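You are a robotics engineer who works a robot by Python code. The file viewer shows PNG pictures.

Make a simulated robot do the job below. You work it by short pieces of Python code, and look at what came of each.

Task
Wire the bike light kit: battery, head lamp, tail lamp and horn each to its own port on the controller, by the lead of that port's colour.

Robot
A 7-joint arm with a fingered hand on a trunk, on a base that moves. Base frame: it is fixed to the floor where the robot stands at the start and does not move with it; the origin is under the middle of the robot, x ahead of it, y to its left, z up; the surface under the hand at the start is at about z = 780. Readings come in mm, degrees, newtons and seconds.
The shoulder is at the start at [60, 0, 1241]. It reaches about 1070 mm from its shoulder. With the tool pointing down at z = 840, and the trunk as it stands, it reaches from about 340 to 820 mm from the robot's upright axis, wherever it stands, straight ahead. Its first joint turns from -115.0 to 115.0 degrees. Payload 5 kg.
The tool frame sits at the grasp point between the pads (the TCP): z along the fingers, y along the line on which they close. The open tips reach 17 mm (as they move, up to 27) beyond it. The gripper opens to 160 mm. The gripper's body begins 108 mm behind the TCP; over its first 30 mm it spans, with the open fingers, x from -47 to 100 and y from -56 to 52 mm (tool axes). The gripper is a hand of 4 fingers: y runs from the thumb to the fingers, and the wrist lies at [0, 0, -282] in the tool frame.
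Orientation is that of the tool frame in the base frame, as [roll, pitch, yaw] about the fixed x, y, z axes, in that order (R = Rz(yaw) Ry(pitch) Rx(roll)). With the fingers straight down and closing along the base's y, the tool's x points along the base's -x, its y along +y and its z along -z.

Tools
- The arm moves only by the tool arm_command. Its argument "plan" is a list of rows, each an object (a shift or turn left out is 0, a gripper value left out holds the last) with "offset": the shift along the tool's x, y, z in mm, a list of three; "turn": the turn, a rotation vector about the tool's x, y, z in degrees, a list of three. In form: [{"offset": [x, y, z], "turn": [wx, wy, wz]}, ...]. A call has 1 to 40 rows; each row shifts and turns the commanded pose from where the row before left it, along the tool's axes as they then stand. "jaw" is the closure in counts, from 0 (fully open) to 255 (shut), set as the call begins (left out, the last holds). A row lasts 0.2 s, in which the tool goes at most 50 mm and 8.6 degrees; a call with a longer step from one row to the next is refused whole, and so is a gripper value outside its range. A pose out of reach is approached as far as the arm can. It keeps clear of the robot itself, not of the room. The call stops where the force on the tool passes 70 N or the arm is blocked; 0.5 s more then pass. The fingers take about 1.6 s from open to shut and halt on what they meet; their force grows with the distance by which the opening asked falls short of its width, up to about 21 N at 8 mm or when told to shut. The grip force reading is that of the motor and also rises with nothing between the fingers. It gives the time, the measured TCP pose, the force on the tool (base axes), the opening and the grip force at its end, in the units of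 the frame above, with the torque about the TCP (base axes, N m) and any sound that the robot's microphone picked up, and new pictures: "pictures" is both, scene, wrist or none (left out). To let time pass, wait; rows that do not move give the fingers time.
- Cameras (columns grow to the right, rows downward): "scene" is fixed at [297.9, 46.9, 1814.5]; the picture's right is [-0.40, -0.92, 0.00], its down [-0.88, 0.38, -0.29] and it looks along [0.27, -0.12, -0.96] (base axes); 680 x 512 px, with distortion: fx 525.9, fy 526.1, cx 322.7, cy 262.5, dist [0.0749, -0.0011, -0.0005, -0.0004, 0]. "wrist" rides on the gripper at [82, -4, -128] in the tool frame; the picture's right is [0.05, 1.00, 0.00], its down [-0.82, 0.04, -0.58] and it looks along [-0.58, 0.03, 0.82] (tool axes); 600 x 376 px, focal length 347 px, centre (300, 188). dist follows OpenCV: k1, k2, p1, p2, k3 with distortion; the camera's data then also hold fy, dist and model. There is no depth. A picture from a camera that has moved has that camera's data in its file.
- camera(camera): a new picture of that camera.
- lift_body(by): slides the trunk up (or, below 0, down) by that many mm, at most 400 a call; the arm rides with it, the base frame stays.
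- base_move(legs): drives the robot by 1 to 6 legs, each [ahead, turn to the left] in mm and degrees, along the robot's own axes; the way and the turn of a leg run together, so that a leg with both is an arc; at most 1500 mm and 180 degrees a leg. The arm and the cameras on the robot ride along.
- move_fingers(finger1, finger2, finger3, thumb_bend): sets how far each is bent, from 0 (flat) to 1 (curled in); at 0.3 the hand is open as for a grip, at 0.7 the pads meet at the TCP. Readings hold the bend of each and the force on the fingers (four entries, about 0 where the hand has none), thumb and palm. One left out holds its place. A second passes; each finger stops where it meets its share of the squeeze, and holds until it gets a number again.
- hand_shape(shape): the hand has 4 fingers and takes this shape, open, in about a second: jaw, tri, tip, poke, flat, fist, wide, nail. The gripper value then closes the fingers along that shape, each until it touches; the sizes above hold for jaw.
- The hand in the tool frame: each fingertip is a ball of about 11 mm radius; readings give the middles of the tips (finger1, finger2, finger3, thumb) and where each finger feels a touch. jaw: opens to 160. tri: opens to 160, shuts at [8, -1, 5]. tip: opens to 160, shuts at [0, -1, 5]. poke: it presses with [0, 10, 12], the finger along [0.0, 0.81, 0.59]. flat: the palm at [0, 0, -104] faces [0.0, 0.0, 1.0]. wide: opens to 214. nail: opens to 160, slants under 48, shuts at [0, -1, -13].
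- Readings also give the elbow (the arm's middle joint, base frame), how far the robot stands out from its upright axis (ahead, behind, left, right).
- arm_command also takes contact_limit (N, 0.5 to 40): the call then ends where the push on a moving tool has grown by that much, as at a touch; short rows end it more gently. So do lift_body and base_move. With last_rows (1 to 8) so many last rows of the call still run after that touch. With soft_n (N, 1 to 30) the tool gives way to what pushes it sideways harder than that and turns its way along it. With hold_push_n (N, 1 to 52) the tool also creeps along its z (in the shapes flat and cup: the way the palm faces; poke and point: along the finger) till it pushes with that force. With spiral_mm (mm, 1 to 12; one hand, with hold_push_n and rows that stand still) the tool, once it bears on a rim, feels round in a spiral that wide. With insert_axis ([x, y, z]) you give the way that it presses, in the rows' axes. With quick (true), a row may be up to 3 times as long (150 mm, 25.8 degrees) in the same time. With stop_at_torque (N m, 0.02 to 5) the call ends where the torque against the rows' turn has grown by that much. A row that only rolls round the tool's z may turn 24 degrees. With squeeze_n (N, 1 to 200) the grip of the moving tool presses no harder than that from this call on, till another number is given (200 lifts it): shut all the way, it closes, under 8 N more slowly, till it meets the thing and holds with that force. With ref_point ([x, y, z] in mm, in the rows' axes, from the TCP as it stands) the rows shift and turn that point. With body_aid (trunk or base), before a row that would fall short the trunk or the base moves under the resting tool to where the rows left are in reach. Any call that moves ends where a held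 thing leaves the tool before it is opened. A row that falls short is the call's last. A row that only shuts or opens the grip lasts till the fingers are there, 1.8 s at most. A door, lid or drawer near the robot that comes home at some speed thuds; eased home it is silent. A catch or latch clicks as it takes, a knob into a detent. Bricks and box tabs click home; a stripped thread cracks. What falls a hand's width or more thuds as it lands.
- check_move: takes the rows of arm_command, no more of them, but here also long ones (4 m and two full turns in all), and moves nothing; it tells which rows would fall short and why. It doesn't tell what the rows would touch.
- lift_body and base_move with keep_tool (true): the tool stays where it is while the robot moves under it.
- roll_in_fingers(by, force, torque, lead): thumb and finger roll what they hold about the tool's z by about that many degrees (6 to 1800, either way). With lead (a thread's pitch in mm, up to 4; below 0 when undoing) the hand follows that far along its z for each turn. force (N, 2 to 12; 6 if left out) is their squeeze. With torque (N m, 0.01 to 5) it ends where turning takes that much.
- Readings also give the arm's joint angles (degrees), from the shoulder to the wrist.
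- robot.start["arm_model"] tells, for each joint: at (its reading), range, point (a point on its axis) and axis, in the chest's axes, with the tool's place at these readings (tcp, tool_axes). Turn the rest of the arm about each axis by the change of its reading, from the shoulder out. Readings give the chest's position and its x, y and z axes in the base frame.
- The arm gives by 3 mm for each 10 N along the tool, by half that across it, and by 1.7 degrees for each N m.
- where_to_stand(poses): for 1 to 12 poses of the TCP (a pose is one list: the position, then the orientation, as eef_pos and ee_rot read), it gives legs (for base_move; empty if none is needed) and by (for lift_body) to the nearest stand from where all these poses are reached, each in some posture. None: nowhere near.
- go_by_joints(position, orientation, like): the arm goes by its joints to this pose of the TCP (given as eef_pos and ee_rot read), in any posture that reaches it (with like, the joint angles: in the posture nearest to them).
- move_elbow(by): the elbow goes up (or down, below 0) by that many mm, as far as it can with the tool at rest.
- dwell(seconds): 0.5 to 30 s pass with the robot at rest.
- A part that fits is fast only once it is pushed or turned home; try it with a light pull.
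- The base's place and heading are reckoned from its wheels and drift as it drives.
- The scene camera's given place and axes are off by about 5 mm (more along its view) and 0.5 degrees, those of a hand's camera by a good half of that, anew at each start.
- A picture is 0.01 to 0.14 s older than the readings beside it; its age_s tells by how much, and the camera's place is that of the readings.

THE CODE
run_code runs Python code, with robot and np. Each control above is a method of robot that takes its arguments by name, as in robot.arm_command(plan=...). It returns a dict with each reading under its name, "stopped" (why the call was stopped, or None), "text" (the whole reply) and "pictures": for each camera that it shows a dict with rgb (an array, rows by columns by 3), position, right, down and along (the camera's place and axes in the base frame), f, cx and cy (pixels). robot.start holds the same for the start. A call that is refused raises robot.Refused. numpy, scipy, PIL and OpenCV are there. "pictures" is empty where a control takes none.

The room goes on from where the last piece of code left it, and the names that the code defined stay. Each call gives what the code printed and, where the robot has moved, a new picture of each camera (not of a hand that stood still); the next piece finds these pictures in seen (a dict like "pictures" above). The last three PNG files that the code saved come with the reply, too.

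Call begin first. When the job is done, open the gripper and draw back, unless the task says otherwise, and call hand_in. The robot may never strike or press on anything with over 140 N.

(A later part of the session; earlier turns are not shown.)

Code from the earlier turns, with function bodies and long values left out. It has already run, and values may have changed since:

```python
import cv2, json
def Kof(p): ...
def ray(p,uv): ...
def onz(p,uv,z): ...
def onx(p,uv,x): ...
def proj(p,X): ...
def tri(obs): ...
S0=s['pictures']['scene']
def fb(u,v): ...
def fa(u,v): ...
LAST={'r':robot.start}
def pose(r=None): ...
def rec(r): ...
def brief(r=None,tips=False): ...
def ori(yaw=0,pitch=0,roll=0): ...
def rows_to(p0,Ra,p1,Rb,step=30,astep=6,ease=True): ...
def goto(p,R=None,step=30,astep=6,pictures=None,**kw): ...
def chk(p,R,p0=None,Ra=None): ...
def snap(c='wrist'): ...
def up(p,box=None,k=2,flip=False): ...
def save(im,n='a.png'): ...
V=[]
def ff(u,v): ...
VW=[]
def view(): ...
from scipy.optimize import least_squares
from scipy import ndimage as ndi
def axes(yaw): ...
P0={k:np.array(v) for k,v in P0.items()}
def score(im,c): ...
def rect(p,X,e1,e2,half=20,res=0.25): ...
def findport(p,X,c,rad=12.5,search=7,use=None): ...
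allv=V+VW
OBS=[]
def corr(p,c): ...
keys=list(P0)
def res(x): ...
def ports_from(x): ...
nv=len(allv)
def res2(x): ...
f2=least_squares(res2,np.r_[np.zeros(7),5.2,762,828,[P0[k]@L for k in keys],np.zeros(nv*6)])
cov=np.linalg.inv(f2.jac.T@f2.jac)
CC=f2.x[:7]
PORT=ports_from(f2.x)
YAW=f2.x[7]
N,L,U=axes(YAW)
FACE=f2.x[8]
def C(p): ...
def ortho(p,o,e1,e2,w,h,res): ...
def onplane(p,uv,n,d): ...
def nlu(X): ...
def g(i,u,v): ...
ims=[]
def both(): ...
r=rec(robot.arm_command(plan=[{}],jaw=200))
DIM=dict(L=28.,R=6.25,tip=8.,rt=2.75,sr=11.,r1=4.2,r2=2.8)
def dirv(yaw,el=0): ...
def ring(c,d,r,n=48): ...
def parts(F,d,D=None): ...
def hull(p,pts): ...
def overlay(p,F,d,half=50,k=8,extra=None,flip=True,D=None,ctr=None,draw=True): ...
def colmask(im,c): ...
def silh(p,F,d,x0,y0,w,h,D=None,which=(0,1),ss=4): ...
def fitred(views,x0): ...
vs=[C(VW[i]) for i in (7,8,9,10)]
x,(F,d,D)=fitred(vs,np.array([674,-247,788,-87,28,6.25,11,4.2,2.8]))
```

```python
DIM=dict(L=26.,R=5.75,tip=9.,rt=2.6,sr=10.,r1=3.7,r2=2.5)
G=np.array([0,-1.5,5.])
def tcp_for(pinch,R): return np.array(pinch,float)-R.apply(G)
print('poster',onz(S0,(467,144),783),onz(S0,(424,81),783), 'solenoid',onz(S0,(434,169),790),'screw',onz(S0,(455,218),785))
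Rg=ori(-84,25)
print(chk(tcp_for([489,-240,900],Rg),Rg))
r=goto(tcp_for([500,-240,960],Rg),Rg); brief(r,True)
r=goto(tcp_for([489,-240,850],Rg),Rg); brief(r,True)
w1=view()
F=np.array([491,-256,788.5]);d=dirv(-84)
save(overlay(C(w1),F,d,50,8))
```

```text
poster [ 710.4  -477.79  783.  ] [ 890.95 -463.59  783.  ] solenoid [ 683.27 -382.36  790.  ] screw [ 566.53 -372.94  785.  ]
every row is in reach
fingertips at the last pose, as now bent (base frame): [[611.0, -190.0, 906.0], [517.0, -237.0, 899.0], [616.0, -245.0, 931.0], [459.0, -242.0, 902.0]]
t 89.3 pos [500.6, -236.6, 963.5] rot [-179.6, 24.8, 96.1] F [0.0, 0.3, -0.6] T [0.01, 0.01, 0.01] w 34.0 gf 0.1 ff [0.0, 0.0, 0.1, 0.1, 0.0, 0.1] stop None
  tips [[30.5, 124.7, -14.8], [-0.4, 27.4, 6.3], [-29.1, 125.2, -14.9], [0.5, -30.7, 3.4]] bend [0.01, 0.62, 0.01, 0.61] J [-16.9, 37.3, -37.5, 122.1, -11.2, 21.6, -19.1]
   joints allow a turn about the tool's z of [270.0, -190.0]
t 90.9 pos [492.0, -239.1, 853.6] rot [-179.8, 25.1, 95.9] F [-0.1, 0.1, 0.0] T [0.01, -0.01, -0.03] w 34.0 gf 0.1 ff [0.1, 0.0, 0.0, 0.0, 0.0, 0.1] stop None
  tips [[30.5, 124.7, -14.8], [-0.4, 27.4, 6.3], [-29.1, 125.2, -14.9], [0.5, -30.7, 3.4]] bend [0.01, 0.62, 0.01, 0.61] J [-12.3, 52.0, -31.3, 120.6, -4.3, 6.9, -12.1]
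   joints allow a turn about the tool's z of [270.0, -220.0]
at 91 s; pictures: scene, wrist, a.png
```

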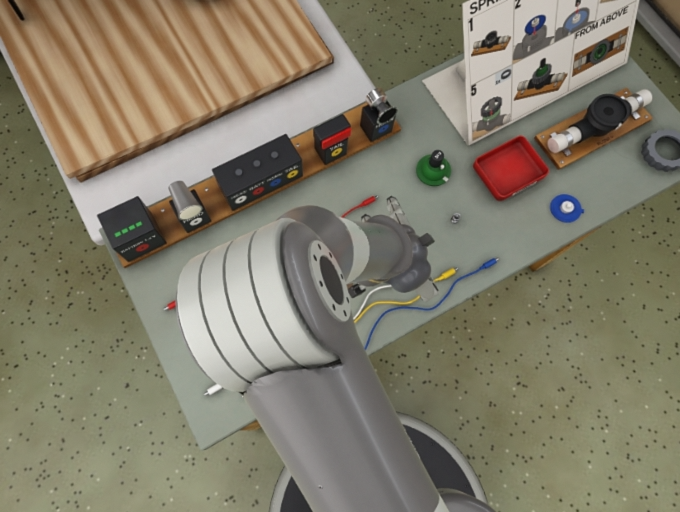

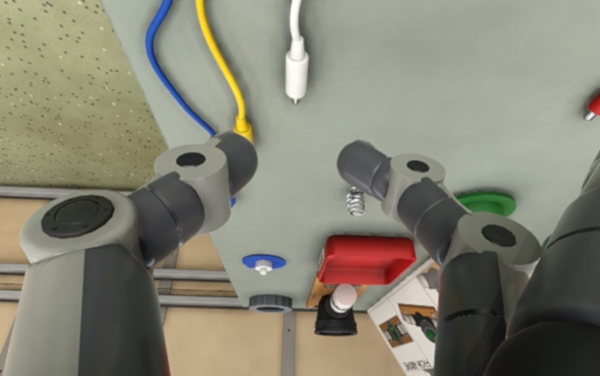

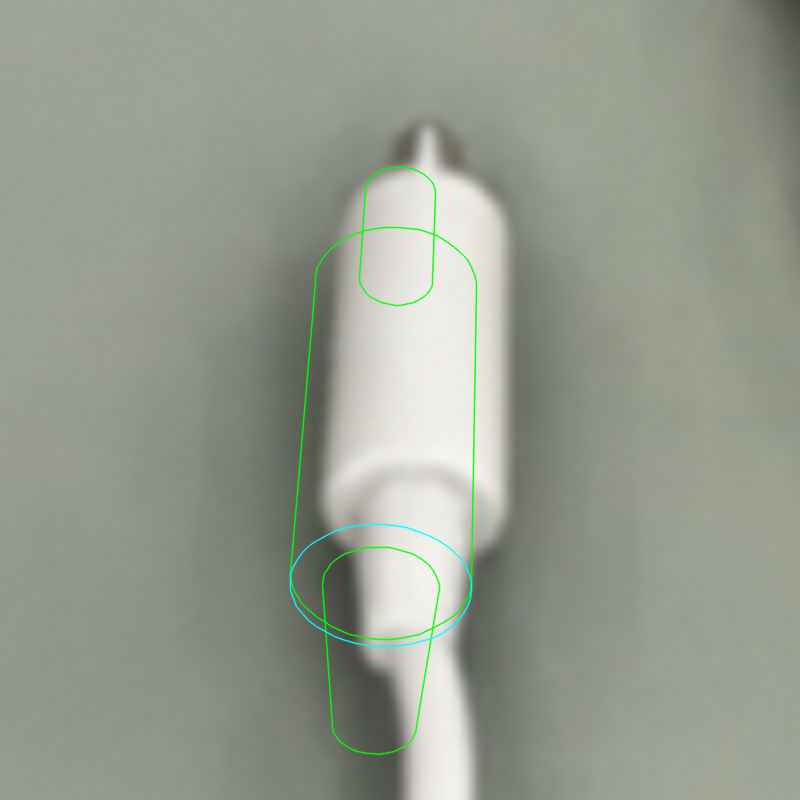

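```python
def pscore(im,c):
    im=im.astype(float);R,G_,B=im[...,0],im[...,1],im[...,2]
    if c=='w': return np.minimum((R+G_+B)/3,195)
    if c=='r': return np.clip(R-G_,0,None)
    if c=='y': return np.clip((R+G_)/2-B,0,None)
    if c=='b': return np.clip(B-R,0,None)
def contour_pts(p,F,d):
    # silhouette points of the body as (s, angle) model samples with image normals
    pp=parts(F,d);Hb=hull(p,pp[0]);Hs=hull(p,pp[1]);Ht=hull(p,pp[2])
    out=[]
    n=len(Hb);cen=Hb.mean(0)
    uvall=proj(p,pp[0])
    idx=[int(np.argmin(np.linalg.norm(uvall-h,axis=1))) for h in Hb]
    acc=0
    for i in range(n):
        a,b=Hb[i],Hb[(i+1)%n];l=np.linalg.norm(b-a)
        if l<1e-6: continue
        nr=np.array([b[1]-a[1],a[0]-b[0]])/l
        if nr@((a+b)/2-cen)<0: nr=-nr
        t=acc
        while t<l:
            q=a+(b-a)*t/l
            if cv2.pointPolygonTest(Hs,(float(q[0]),float(q[1])),True)<-2: out.append((idx[i],idx[(i+1)%n],t/l,nr,cv2.pointPolygonTest(Ht,(float(q[0]),float(q[1])),True)>-1))
            t+=1.0
        acc=t-l
    return out
def fitplug(views,c,F,yaw,el=0,sig=(20,20,0.5,30,0.1),skip=None,srch=(8,5,3,2.5),frame=None):
    x0=np.r_[F,yaw,el].astype(float);x=x0.copy();sig=np.array(sig,float)
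    scs=[ndi.gaussian_filter(pscore(p['rgb'],c),0.6) for p in views]
    for S_ in srch:
        obs=[]
        for p,sc in zip(views,scs):
            F_,d_=x[:3],dirv(x[3],x[4]);P=parts(F_,d_)[0]
            for i,j,t,nr,ontip in contour_pts(p,F_,d_):
                if ontip and c=='w': continue
                X=P[i]*(1-t)+P[j]*t
                if skip is not None and skip[0]<(X-F_)@d_<skip[1]: continue
                q=proj(p,X);ts=np.arange(-S_,S_+.01,.1)
                if not(3<q[0]<596 and 3<q[1]<372): continue
                v=ndi.map_coordinates(sc,[q[1]+ts*nr[1],q[0]+ts*nr[0]],order=3,prefilter=False,mode='nearest');gr=-np.gradient(v)*10;k=np.argmax(gr)
                if gr[k]>8 and 0<k<len(ts)-1: obs.append((p,i,j,t,nr,q+ts[k]*nr))
        def res(x):
            P=parts(x[:3],dirv(x[3],x[4]))[0];o=[];cache={}
            for p,i,j,t,nr,e in obs:
                o.append((id(p),P[i]*(1-t)+P[j]*t))
            out=np.zeros(len(obs))
            for p in views:
                ii=[k for k,(a,_) in enumerate(o) if a==id(p)]
                if not ii: continue
                uv=np.atleast_2d(proj(p,np.array([o[k][1] for k in ii])))
                out[ii]=[(u-obs[k][5])@obs[k][4]+x[5] for u,k in zip(uv,ii)]
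            return out
        f=least_squares(lambda y:np.r_[np.sign(res(y))*np.sqrt(np.log1p((res(y)/(S_/5))**2))*(S_/5),(y[:5]-x0)/sig*2,y[5]*2],np.r_[x,0],x_scale=1.0)
        x=f.x[:5];rr=res(f.x)
    return x,dict(n=len(obs),med=round(float(np.median(np.abs(rr))),2),grow=round(float(f.x[5]),2))
x,info=fitplug([C(w1)],'w',[489.5,-260,788.5],-84);print(x,info)
r=goto(tcp_for([488,-215,822],Rg),Rg); brief(r)
w2=view()
x2,info=fitplug([C(w2)],'w',x[:3],x[3]);print(x2,info)
x3,info=fitplug([C(w1),C(w2)],'w',x[:3],x[3],sig=(20,20,20,30,0.1));print(x3,info)
save(np.hstack([overlay(C(w1),x[:3],dirv(x[3]),50,7),overlay(C(w2),x2[:3],dirv(x2[3]),50,7)]))
```

```text
[ 489.57 -261.66  788.5   -84.2    -0.  ] {'n': 96, 'med': 0.12, 'grow': 0.27}
t 91.8 pos [487.7, -212.2, 828.7] rot [179.6, 25.3, 96.1] F [0.3, 0.8, -0.6] T [-0.03, 0.04, 0.01] w 34.0 gf 0.1 ff [0.0, 0.0, 0.0, 0.0, 0.1, 0.1] stop None
   joints allow a turn about the tool's z of [260.0, -230.0]
[ 490.64 -260.39  788.5   -84.2    -0.  ] {'n': 80, 'med': 0.09, 'grow': 0.32}
[ 489.54 -260.8   789.45  -84.16   -0.  ] {'n': 170, 'med': 0.25, 'grow': 0.17}
at 92 s; pictures: scene, wrist, a.png
```

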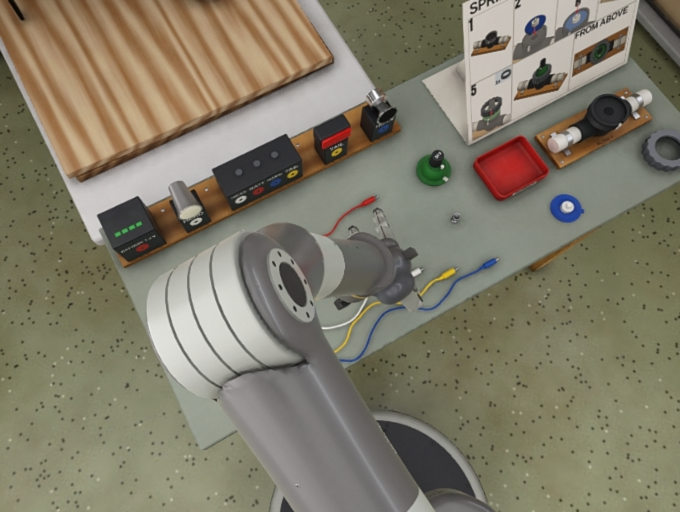

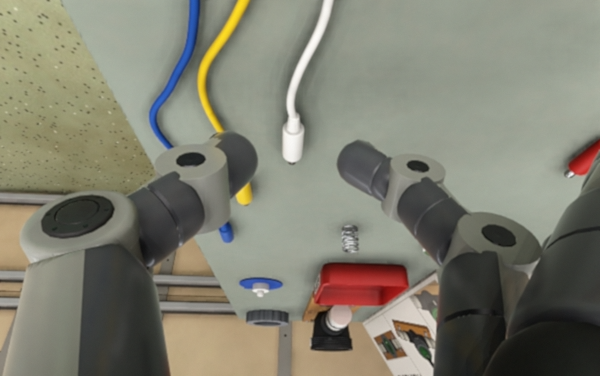

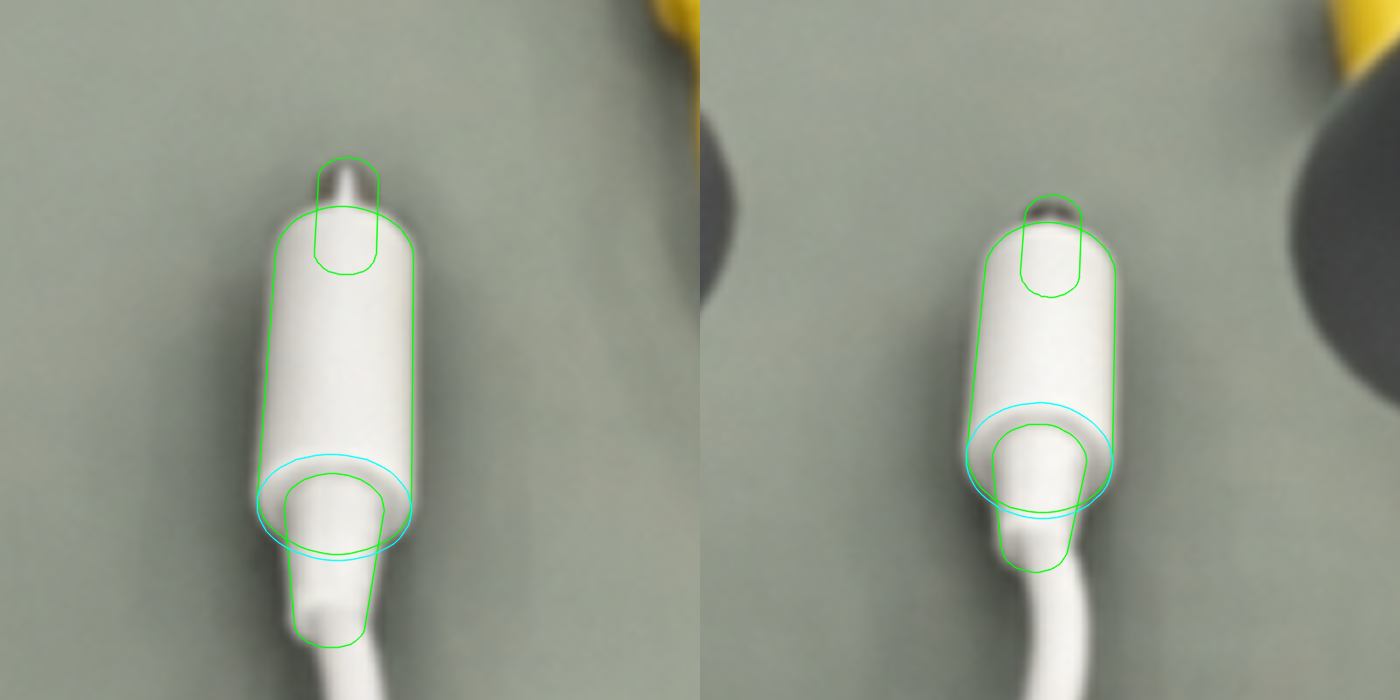

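```python
DIM['R']=6.0
F=np.array([490,-260.8,789]);d=dirv(-84.2);Rg=ori(-84.2,25)
pin=F-17*d
r=rec(robot.arm_command(plan=[{}],jaw=212))
r=goto(tcp_for([pin[0],pin[1],806],Rg),Rg,step=12); brief(r,True)
def lin(vec,step=2,**kw):
    p0,Ra=pose();vec=np.array(vec,float);n=int(max(1,np.ceil(np.linalg.norm(vec)/step)))
    o=[float(v) for v in Ra.inv().apply(vec/n)]
    return rec(robot.arm_command(plan=[{'offset':o}]*n,**kw))
def tipsw(r=None):
    r=r or LAST['r'];p,R=pose(r);return p+R.apply(np.array(r['fingertips']))
r=lin([0,0,-16],1,contact_limit=2.5); brief(r,True); print(tipsw())
print(r['text'])
w3=view()
x,info=fitplug([C(w3)],'w',F,-84.2);print(x,info)
save(overlay(C(w3),x[:3],dirv(x[3]),70,6))
```

```text
t 94.2 pos [490.6, -240.4, 811.8] rot [-180.0, 25.0, 96.1] F [0.1, 0.3, -0.4] T [0.02, -0.02, -0.03] w 27.9 gf 0.1 ff [0.0, 0.1, 0.0, 0.0, 0.0, 0.0] stop None
  tips [[30.1, 123.6, -13.5], [-0.2, 23.6, 5.5], [-30.8, 119.6, -10.5], [1.0, -26.7, 3.8]] bend [0.02, 0.63, 0.05, 0.63] J [-10.6, 58.2, -29.1, 117.9, -2.5, 3.1, -9.8]
   joints allow a turn about the tool's z of [260.0, -230.0]
t 97.3 pos [491.8, -241.3, 801.1] rot [-180.0, 25.0, 96.1] F [-0.1, 0.3, 1.6] T [0.01, 0.0, -0.03] w 27.9 gf 0.1 ff [0.0, 0.0, 0.1, 0.0, 0.9, 0.1] stop stopped in row 13: the force on the tool changed by as much as was asked; the commanded pose now lies on the row's line, as far along as the tool got
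  tips [[30.1, 123.6, -13.5], [-0.2, 23.6, 5.5], [-29.9, 124.4, -15.2], [1.0, -26.7, 3.8]] bend [0.02, 0.63, 0.02, 0.63] J [-10.4, 59.7, -28.8, 117.2, -2.0, 2.3, -9.2]
   touch [None, None, None, [7.3, -29.3, 18.4]]
   joints allow a turn about the tool's z of [260.0, -230.0]
   stopped in row 13 the force on the tool changed by as much as was asked; the commanded pose now lies on the row's line, as far along as the tool got
[[ 611.2  -195.37  800.61]
 [ 515.53 -241.28  796.2 ]
 [ 617.69 -248.64  827.51]
 [ 465.33 -244.83  797.23]]
t: 97.3
eef_pos: [491.8, -241.3, 801.1]
ee_rot: [-180.0, 25.0, 96.1]
wrist_force: [-0.1, 0.3, 1.6]
torque: [0.01, 0.0, -0.03]
grip_width: 27.9
grip_force: 0.1
shape: tip
bend: [0.02, 0.63, 0.02, 0.63]
finger forces: [0.0, 0.0, 0.1, 0.0, 0.9, 0.1]
fingertips: [[30.1, 123.6, -13.5], [-0.2, 23.6, 5.5], [-29.9, 124.4, -15.2], [1.0, -26.7, 3.8]]
touch: [-, -, -, [7.3, -29.3, 18.4]]
joint angles: [-10.4, 59.7, -28.8, 117.2, -2.0, 2.3, -9.2]
elbow: [411.7, 43.3, 1408.3]
joints allow a turn about the tool's z of: [260.0, -230.0]
trunk travel left (down, up): [-851.0, 139.0]
robot x, y, heading: [-0.1, -2.3, -0.3]
stands out: [632.0, 302.0, 345.0, 345.0]
chest position: [0.2, -0.5, 1241.0]
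chest axes: [[1.0, 0.0, -0.0001], [0.0, 1.0, 0.0], [0.0001, 0.0, 1.0]]
stopped in row 13: the force on the tool changed by as much as was asked; the commanded pose now lies on the row's line, as far along as the tool got
[ 491.37 -257.05  788.95  -84.01   -0.  ] {'n': 105, 'med': 0.14, 'grow': -0.44}
at 97 s; pictures: scene, wrist, a.png
```

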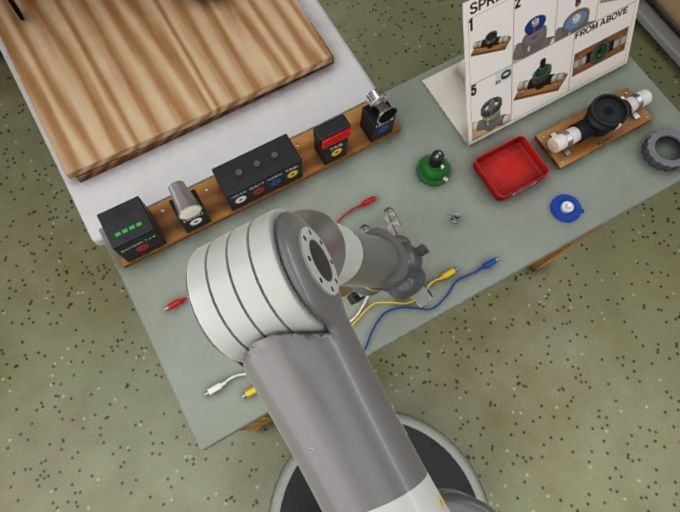

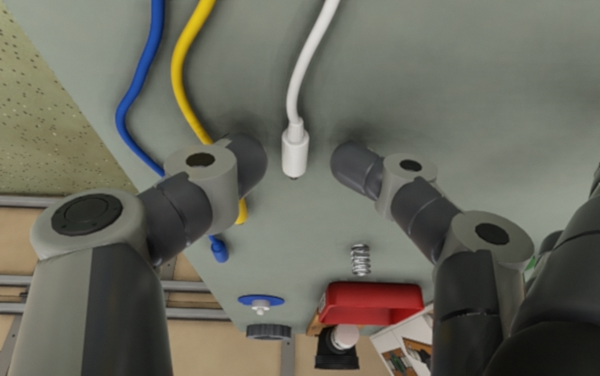

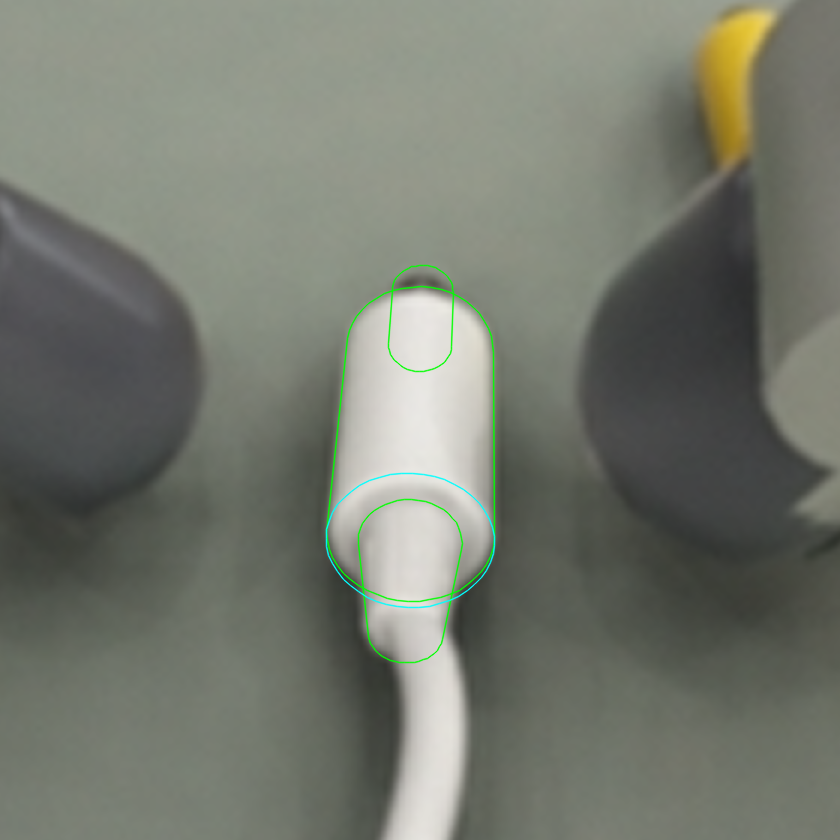

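```python
x,info=fitplug([C(w1),C(w2),C(w3)],'w',F,-84.2,sig=(20,20,20,30,0.1));print(x,info)
r=rec(robot.arm_command(plan=[{}]*8,jaw=255,squeeze_n=10)); brief(r,True)
w4=view()
r=lin([0,0,10],2); brief(r,True)
w5=view()
save(np.hstack([up(w,(230,90,370,230),6,True) for w in (w4,w5)]))
```

```text
[ 491.86 -270.28  781.06  -84.08    0.  ] {'n': 189, 'med': 0.73, 'grow': 0.46}
t 100.2 pos [490.4, -241.7, 800.9] rot [-180.0, 25.0, 96.1] F [0.2, 0.0, 3.0] T [-0.04, 0.0, 0.02] w 1.2 gf 5.3 ff [0.0, 4.1, 0.0, 0.0, 4.4, 0.1] stop None
  tips [[30.2, 115.3, -6.5], [0.0, 10.5, 6.1], [-30.3, 112.6, -4.6], [-0.1, -12.0, 3.6]] bend [0.1, 0.7, 0.11, 0.7] J [-10.4, 59.7, -28.8, 117.2, -1.9, 2.2, -9.2]
   mean force [-0.36, -0.2, 1.95]
   touch [None, [2.9, 4.1, 11.3], None, [3.0, -4.2, 10.1]]
   joints allow a turn about the tool's z of [260.0, -230.0]
t 101.6 pos [489.0, -242.1, 806.9] rot [-180.0, 25.0, 96.1] F [-0.2, 0.0, -0.6] T [-0.01, 0.0, 0.03] w 0.0 gf 8.7 ff [0.1, 0.0, 0.1, 0.0, 0.1, 0.0] stop stopped in row 5: the held thing left the tool; the commanded pose is now the measured one
  tips [[29.9, 105.1, 0.6], [-0.3, 7.6, 4.6], [-29.6, 104.9, 0.3], [-0.5, -10.3, 2.9]] bend [0.17, 0.71, 0.18, 0.71] J [-10.5, 58.8, -29.0, 117.7, -2.3, 2.6, -9.5]
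   joints allow a turn about the tool's z of [260.0, -230.0]
   stopped in row 5 the held thing left the tool; the commanded pose is now the measured one
at 102 s; pictures: scene, wrist, a.png
```

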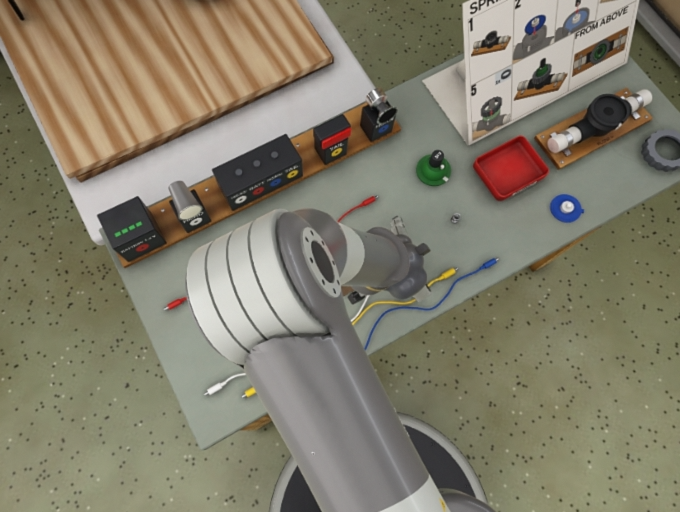

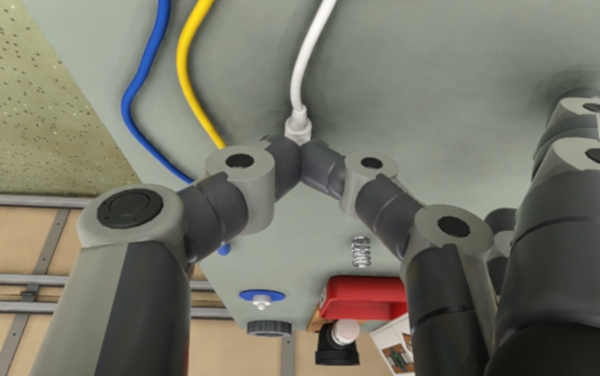

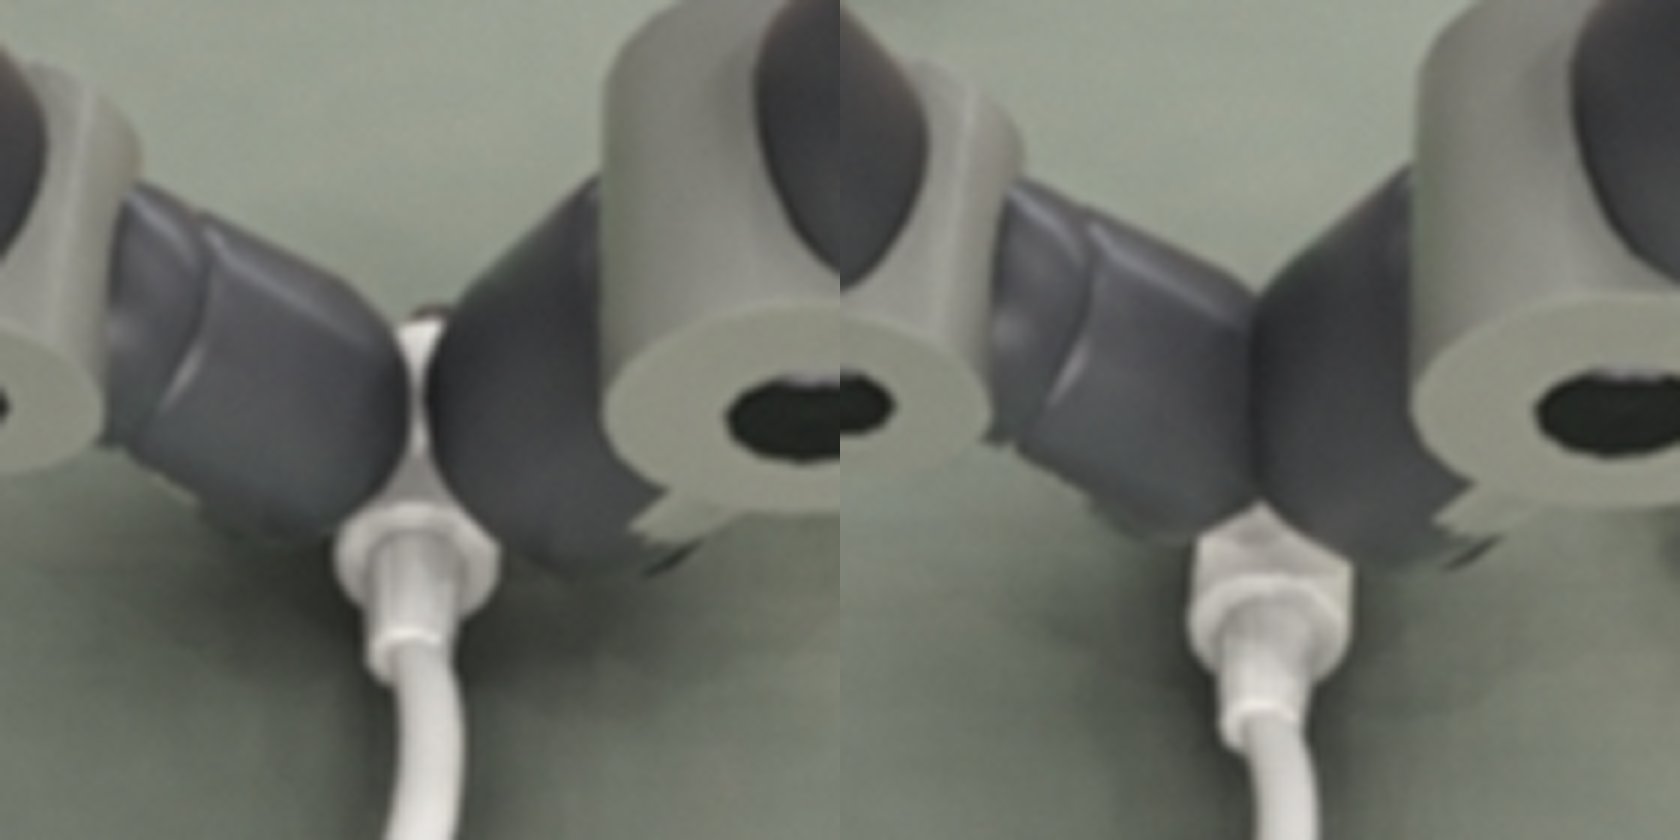

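```python
r=lin([0,0,45],9)
r=rec(robot.hand_shape(shape='nail')); r=rec(robot.dwell(seconds=2))
r=rec(robot.arm_command(plan=[{}]*3,jaw=215)); brief(r,True)
G=np.array([0,-1.5,-13.])
Rg=ori(-84.2,15,3)
r=goto(tcp_for([488.5,-243,825],Rg),Rg,step=12,astep=3); r=rec(robot.dwell(seconds=0.5)); brief(r,True)
w=view()
ZPL=787.6
x,info=fitplug([C(w)],'w',[490,-261,ZPL],-84.2);print(x,info)
save(overlay(C(w),x[:3],dirv(x[3]),80,6))
```

```text
t 109.4 pos [489.1, -241.1, 851.8] rot [-180.0, 25.0, 96.1] F [0.2, -0.2, -0.3] T [0.01, -0.03, 0.0] w 25.1 gf 0.0 ff [0.0, 0.0, 0.0, 0.1, 0.1, 0.0] stop None
  tips [[30.8, 124.7, -15.5], [0.0, 23.4, -11.3], [-29.9, 124.6, -14.8], [-0.3, -25.3, -14.0]] bend [0.01, 0.69, 0.02, 0.54] J [-11.8, 52.2, -31.0, 120.7, -4.6, 6.4, -11.8]
   mean force [0.07, -0.1, 0.04]
   joints allow a turn about the tool's z of [270.0, -220.0]
t 111.6 pos [490.9, -246.5, 813.7] rot [176.8, 15.1, 94.8] F [-0.5, 0.9, -0.8] T [0.0, 0.0, 0.01] w 25.2 gf 0.2 ff [0.0, 0.0, 0.0, 0.0, 0.0, 0.1] stop None
  tips [[29.4, 123.2, -12.9], [0.0, 23.4, -11.3], [-29.9, 124.6, -14.8], [-0.3, -25.3, -14.0]] bend [0.02, 0.69, 0.02, 0.54] J [8.8, 51.5, -15.7, 117.6, -7.3, 3.7, -17.6]
   mean force [-0.52, -0.03, 0.37]
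[ 491.38 -261.56  787.61  -85.14    0.  ] {'n': 110, 'med': 0.08, 'grow': -0.02}
at 112 s; pictures: scene, wrist, a.png
```

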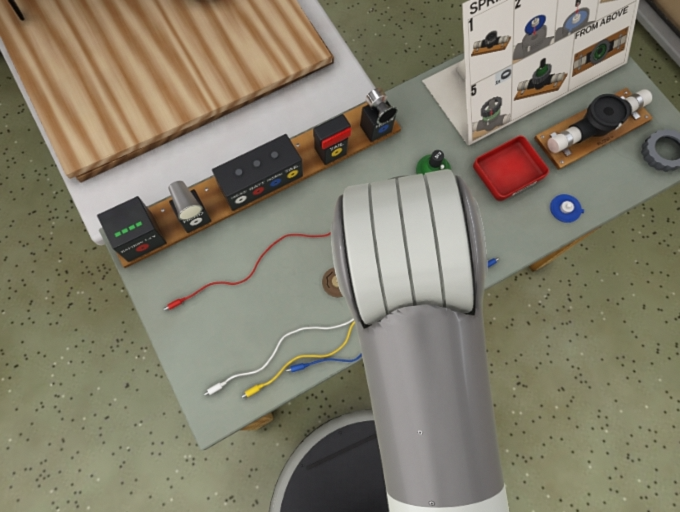

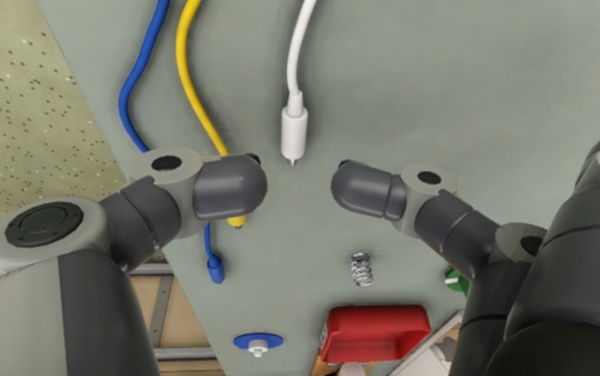

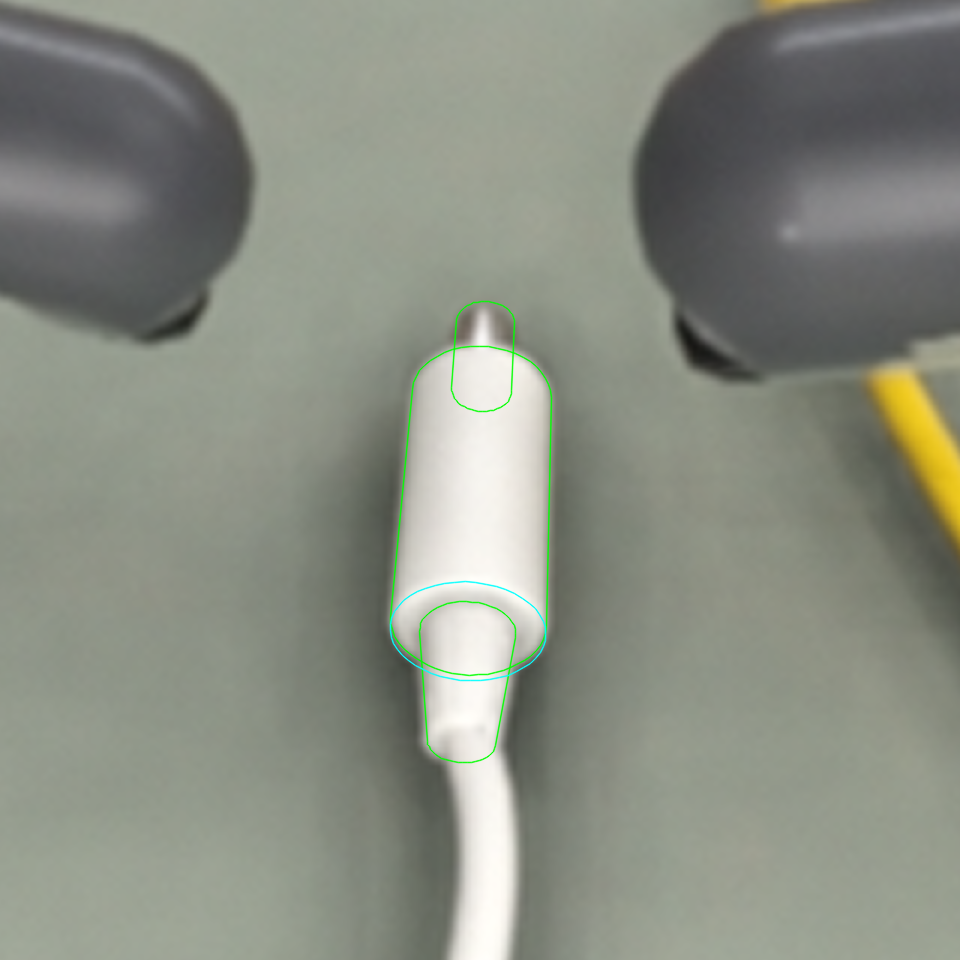

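```python
F=x[:3].copy();d=dirv(x[3]);Rg=ori(x[3],15,3)
pin=F-17*d
r=goto(tcp_for([pin[0],pin[1],803],Rg),Rg,step=6); brief(r)
r=lin([0,0,-16],1,contact_limit=3); brief(r,True); print(tipsw())
def touchw(r=None):
    r=r or LAST['r'];p,R=pose(r)
    return [None if t is None else np.round(p+R.apply(t),1) for t in r.get('touch',[])]
print(touchw())
w=view()
x,info=fitplug([C(w)],'w',F,x[3]);print(x,info)
p_,R_=pose();print('F in tool',R_.inv().apply(x[:3]-p_))
save(overlay(C(w),x[:3],dirv(x[3]),130,4))
```

```text
t 113.0 pos [493.0, -247.8, 790.6] rot [177.0, 15.0, 94.3] F [-0.7, 0.3, -0.4] T [0.01, 0.01, -0.01] w 25.2 gf 0.1 ff [0.0, 0.0, 0.0, 0.0, 0.0, 0.1] stop None
   joints allow a turn about the tool's z of [280.0, -220.0]
t 115.6 pos [493.5, -247.3, 780.2] rot [177.0, 15.0, 94.3] F [-0.2, 0.2, 1.1] T [0.0, 0.04, 0.03] w 25.4 gf 0.0 ff [0.1, 0.0, 0.1, 0.1, 1.2, 0.0] stop stopped in row 11: the force on the tool changed by as much as was asked; the commanded pose now lies on the row's line, as far along as the tool got
  tips [[29.4, 123.2, -12.9], [0.0, 23.4, -11.3], [-29.9, 124.6, -14.8], [-0.3, -25.3, -14.0]] bend [0.02, 0.69, 0.02, 0.54] J [9.0, 56.4, -15.3, 114.9, -6.1, 1.6, -16.2]
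   touch [None, None, None, [7.9, -21.7, -2.4]]
   joints allow a turn about the tool's z of [280.0, -220.0]
   stopped in row 11 the force on the tool changed by as much as was asked; the commanded pose now lies on the row's line, as far along as the tool got
[[ 613.01 -204.82  791.26]
 [ 515.97 -242.36  792.28]
 [ 618.56 -261.33  808.51]
 [ 467.35 -246.27  792.5 ]]
[None, None, None, array([ 471.2, -241. ,  779.4])]
[ 491.14 -259.39  787.57  -85.13   -0.  ] {'n': 119, 'med': 0.12, 'grow': -0.11}
F in tool [-13.38  -3.04  -4.2 ]
at 116 s; pictures: scene, wrist, a.png
```

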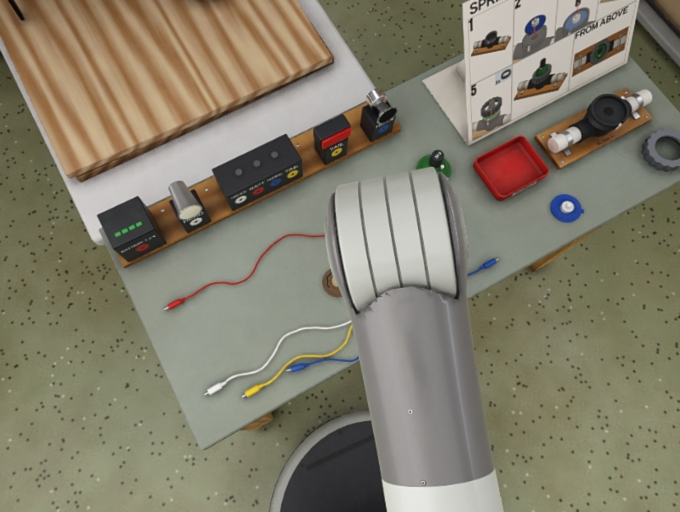

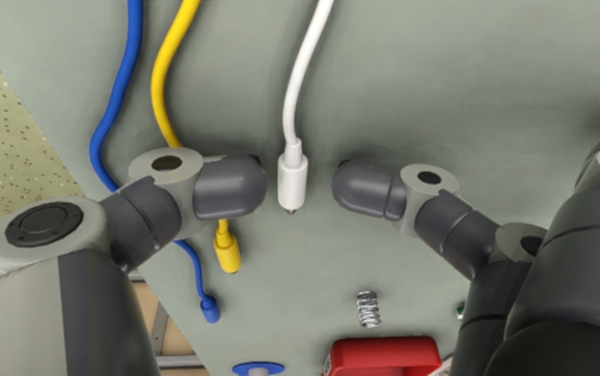

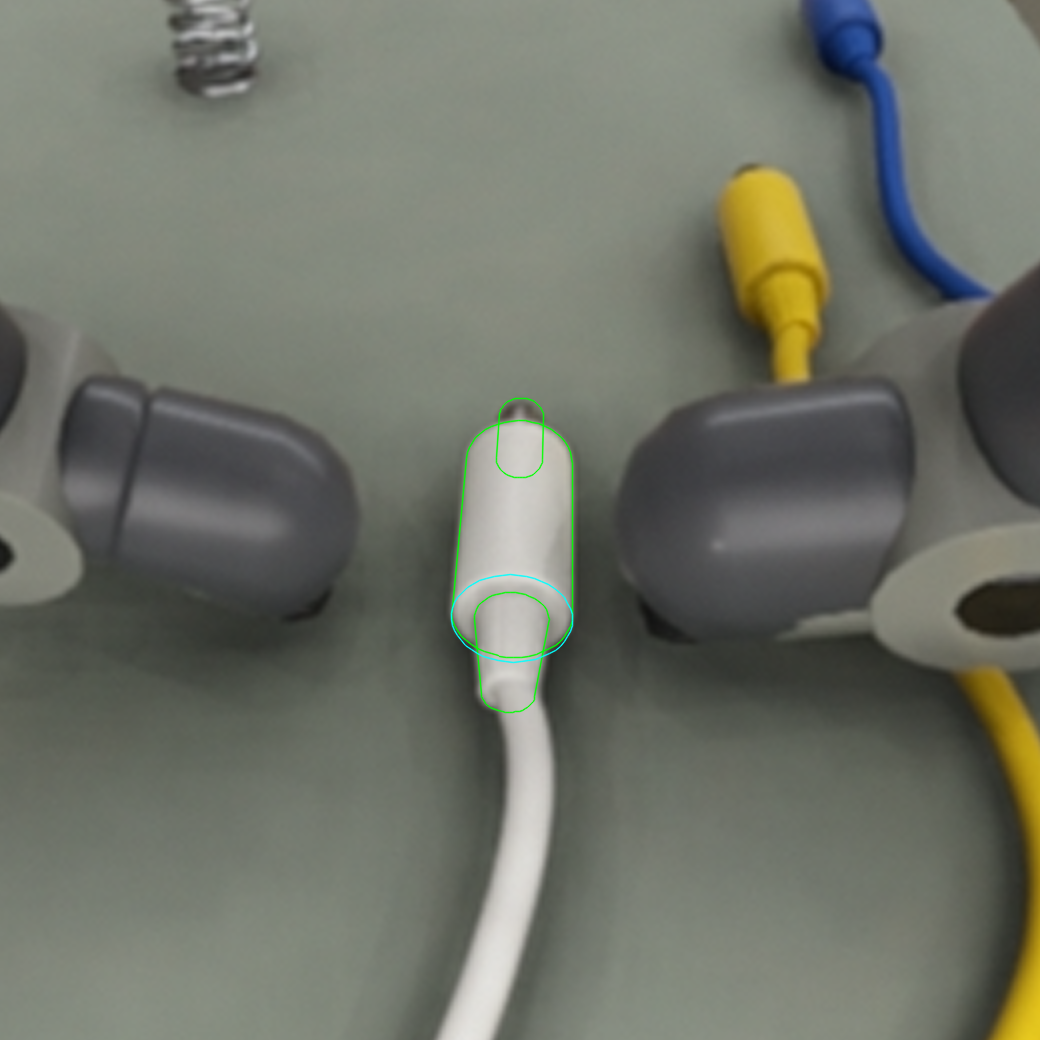

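```python
ZPL=786.3
p_,R_=pose();dn=[float(v) for v in R_.inv().apply([0,0,-1])]
r=rec(robot.arm_command(plan=[{}]*4,hold_push_n=3,insert_axis=dn)); brief(r,True); print(touchw())
r=rec(robot.arm_command(plan=[{}]*10,jaw=255,squeeze_n=5,hold_push_n=3,insert_axis=dn)); brief(r,True); print(touchw())
w4=view()
r=lin([0,0,16],4); brief(r,True)
w5=view()
save(np.hstack([up(w,(230,110,370,250),6,True) for w in (w4,w5)]))
```

```text
t 116.5 pos [493.4, -247.3, 780.1] rot [177.1, 15.0, 94.4] F [0.9, -0.1, 3.6] T [0.03, 0.09, -0.01] w 25.5 gf 0.1 ff [0.1, 0.1, 0.0, 0.1, 2.8, 0.1] stop None
  tips [[29.4, 123.2, -12.9], [0.0, 23.4, -11.3], [-29.9, 124.6, -14.8], [-0.3, -25.3, -14.0]] bend [0.02, 0.69, 0.02, 0.54] J [9.0, 56.4, -15.3, 114.8, -6.1, 1.7, -16.2]
   mean force [0.47, 0.0, 2.37]
   touch [None, None, None, [8.0, -22.3, -2.0]]
   joints allow a turn about the tool's z of [280.0, -220.0]
[None, None, None, array([ 470.5, -241.1,  778.9])]
t 119.7 pos [494.8, -246.5, 783.3] rot [176.0, 14.8, 94.2] F [1.3, 0.0, 4.4] T [0.14, -0.45, -0.03] w 3.2 gf 5.2 ff [4.1, 4.6, 0.1, 0.0, 4.8, 0.1] stop None
  tips [[30.0, 113.5, -5.8], [0.3, 10.1, -10.3], [-30.8, 100.7, 1.9], [0.2, -17.6, -14.3]] bend [0.1, 0.74, 0.22, 0.59] J [9.8, 55.9, -14.7, 115.3, -6.0, 0.5, -16.1]
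   mean force [0.98, 0.33, 3.93]
   touch [[33.2, 112.6, 1.9], [-1.9, 1.9, -5.9], None, [-1.6, -8.3, -6.0]]
   joints allow a turn about the tool's z of [280.0, -220.0]
[array([ 604.5, -204.7,  780.6]), array([ 496.3, -246.7,  789.6]), None, array([ 486.1, -247.3,  788.9])]
t 121.0 pos [492.9, -248.4, 798.6] rot [177.1, 14.6, 94.0] F [-0.4, -1.0, -0.1] T [-0.01, 0.02, -0.04] w 3.0 gf 3.2 ff [0.1, 3.4, 0.1, 0.1, 3.6, 0.0] stop None
  tips [[30.9, 112.5, -5.6], [0.3, 10.1, -10.3], [-30.3, 109.3, -3.2], [0.2, -17.6, -14.3]] bend [0.12, 0.74, 0.15, 0.59] J [9.3, 53.8, -15.2, 115.8, -6.8, 3.6, -16.9]
   touch [None, [-1.8, 3.7, -2.8], None, [-0.1, -9.0, -2.6]]
   joints allow a turn about the tool's z of [270.0, -220.0]
at 121 s; pictures: scene, wrist, a.png
```

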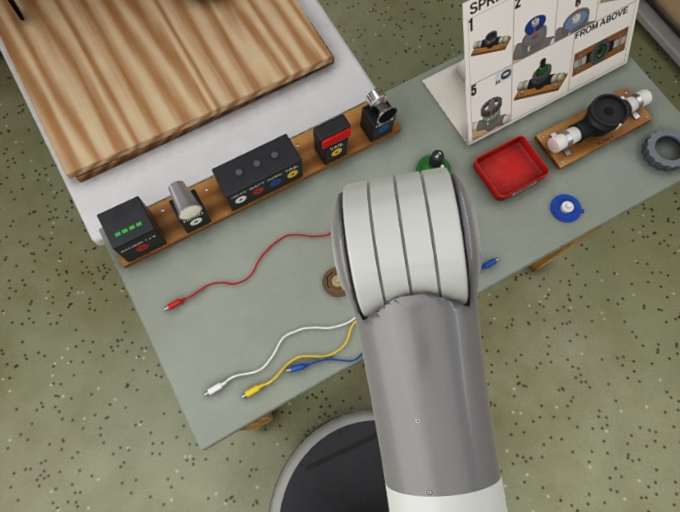

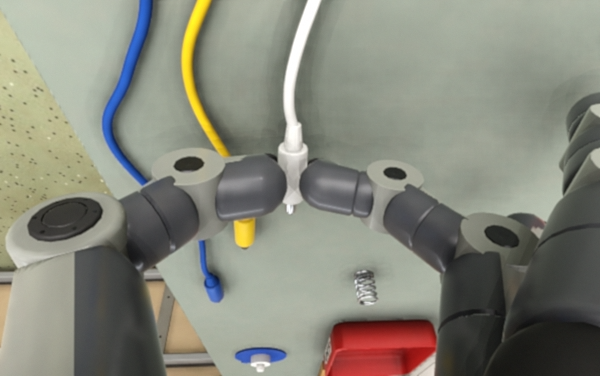

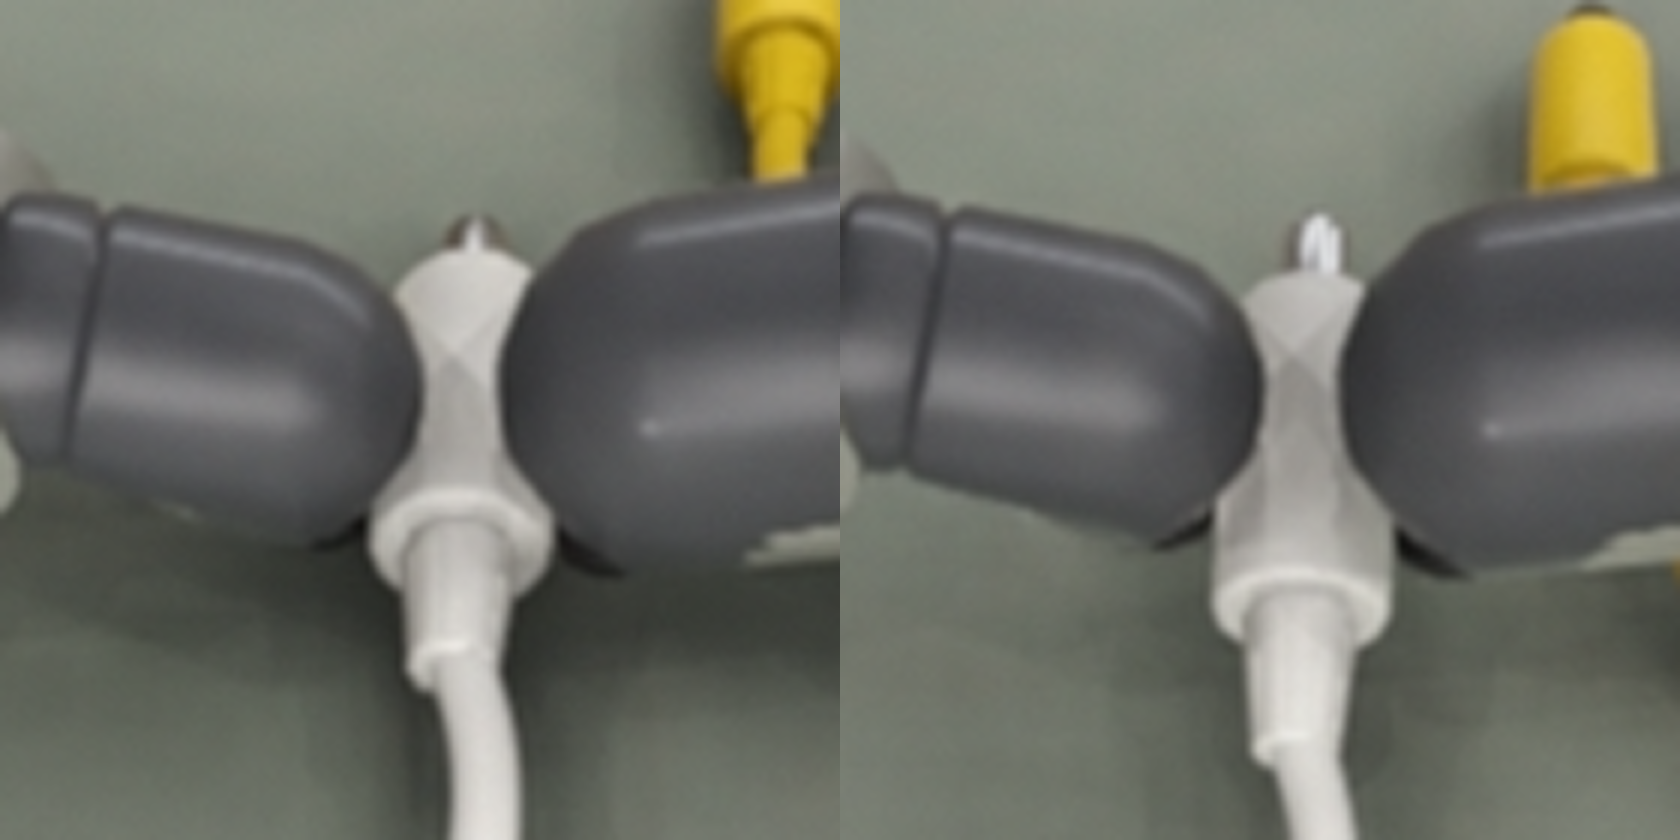

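```python
r=rec(robot.dwell(seconds=2)); brief(r,True)
w=view()
p_,R_=pose()
F0=p_+R_.apply([-15,-2,-4]);d0=R_.apply([-1,0,0]);
x,info=fitplug([C(w)],'w',F0,np.degrees(np.arctan2(d0[1],d0[0])),np.degrees(np.arcsin(d0[2])),sig=(3,3,3,10,15),skip=(-22,-4));print(x,info)
print('F tool',R_.inv().apply(x[:3]-p_),'d tool',R_.inv().apply(dirv(x[3],x[4])))
save(overlay(C(w),x[:3],dirv(x[3],x[4]),60,8))
r=goto(p_,ori(-85,4,5),astep=2); brief(r)
r=lin([0,0,-25],1.5,contact_limit=2); brief(r,True);print(touchw())
r=rec(robot.arm_command(plan=[{}]*4,jaw=212)); brief(r,True)
r=lin([0,0,50],10)
```

```text
t 123.0 pos [492.8, -248.4, 798.6] rot [177.1, 14.6, 94.0] F [0.4, 0.1, -0.6] T [0.02, 0.02, 0.03] w 3.0 gf 2.8 ff [0.0, 3.4, 0.0, 0.1, 3.6, 0.0] stop None
  tips [[30.4, 111.2, -4.3], [0.3, 10.1, -10.3], [-30.6, 110.3, -4.3], [0.2, -17.6, -14.3]] bend [0.14, 0.74, 0.14, 0.59] J [9.3, 53.9, -15.2, 115.8, -6.8, 3.6, -16.9]
   mean force [0.07, -0.03, -0.07]
   touch [None, [-1.4, 3.8, -3.5], None, [0.2, -9.2, -3.0]]
[ 490.82 -260.44  804.68  -88.53   17.6 ] {'n': 43, 'med': 0.16, 'grow': 0.23}
F tool [-13.02  -2.67  -3.03] d tool [-1.   -0.04 -0.05]
t 125.0 pos [492.9, -246.9, 796.9] rot [175.0, 4.1, 94.6] F [-0.3, -0.4, 0.0] T [-0.04, 0.03, -0.02] w 3.0 gf 2.5 ff [0.1, 3.3, 0.0, 0.0, 3.5, 0.1] stop None
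   touch [None, [-1.1, 3.5, -3.2], None, [-1.0, -8.9, -2.5]]
   joints allow a turn about the tool's z of [280.0, -190.0]
t 127.7 pos [493.2, -247.3, 784.2] rot [175.2, 4.1, 94.6] F [-0.4, 0.1, 0.3] T [0.01, 0.01, -0.01] w 3.3 gf 2.4 ff [0.0, 3.5, 0.0, 0.1, 3.8, 0.1] stop stopped in row 11: the force on the tool changed by as much as was asked; the commanded pose now lies on the row's line, as far along as the tool got
  tips [[30.4, 111.2, -4.3], [0.3, 10.1, -10.3], [-30.6, 110.3, -4.3], [0.2, -17.6, -14.3]] bend [0.14, 0.74, 0.14, 0.59] J [30.1, 54.2, 0.8, 112.1, -12.1, 8.6, -26.7]
   touch [None, [-3.0, 3.3, -3.2], None, [-2.0, -8.6, -4.0]]
   joints allow a turn about the tool's z of [280.0, -190.0]
   stopped in row 11 the force on the tool changed by as much as was asked; the commanded pose now lies on the row's line, as far along as the tool got
[None, array([ 496.4, -249.8,  787.9]), None, array([ 484.5, -249.8,  787.6])]
t 129.5 pos [492.6, -247.3, 782.4] rot [175.1, 4.2, 94.7] F [-0.5, 0.2, 0.3] T [-0.02, -0.02, -0.01] w 26.3 gf 0.0 ff [0.0, 0.0, 0.0, 0.0, 0.0, 0.0] stop None
  tips [[30.9, 124.9, -15.3], [-0.3, 24.7, -10.4], [-30.3, 124.6, -14.8], [-0.4, -25.8, -14.1]] bend [0.01, 0.68, 0.02, 0.53] J [30.0, 54.2, 0.7, 112.3, -12.1, 8.4, -26.7]
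   mean force [0.14, 0.25, -0.12]
   joints allow a turn about the tool's z of [280.0, -190.0]
at 131 s; pictures: scene, wrist, a.png
```

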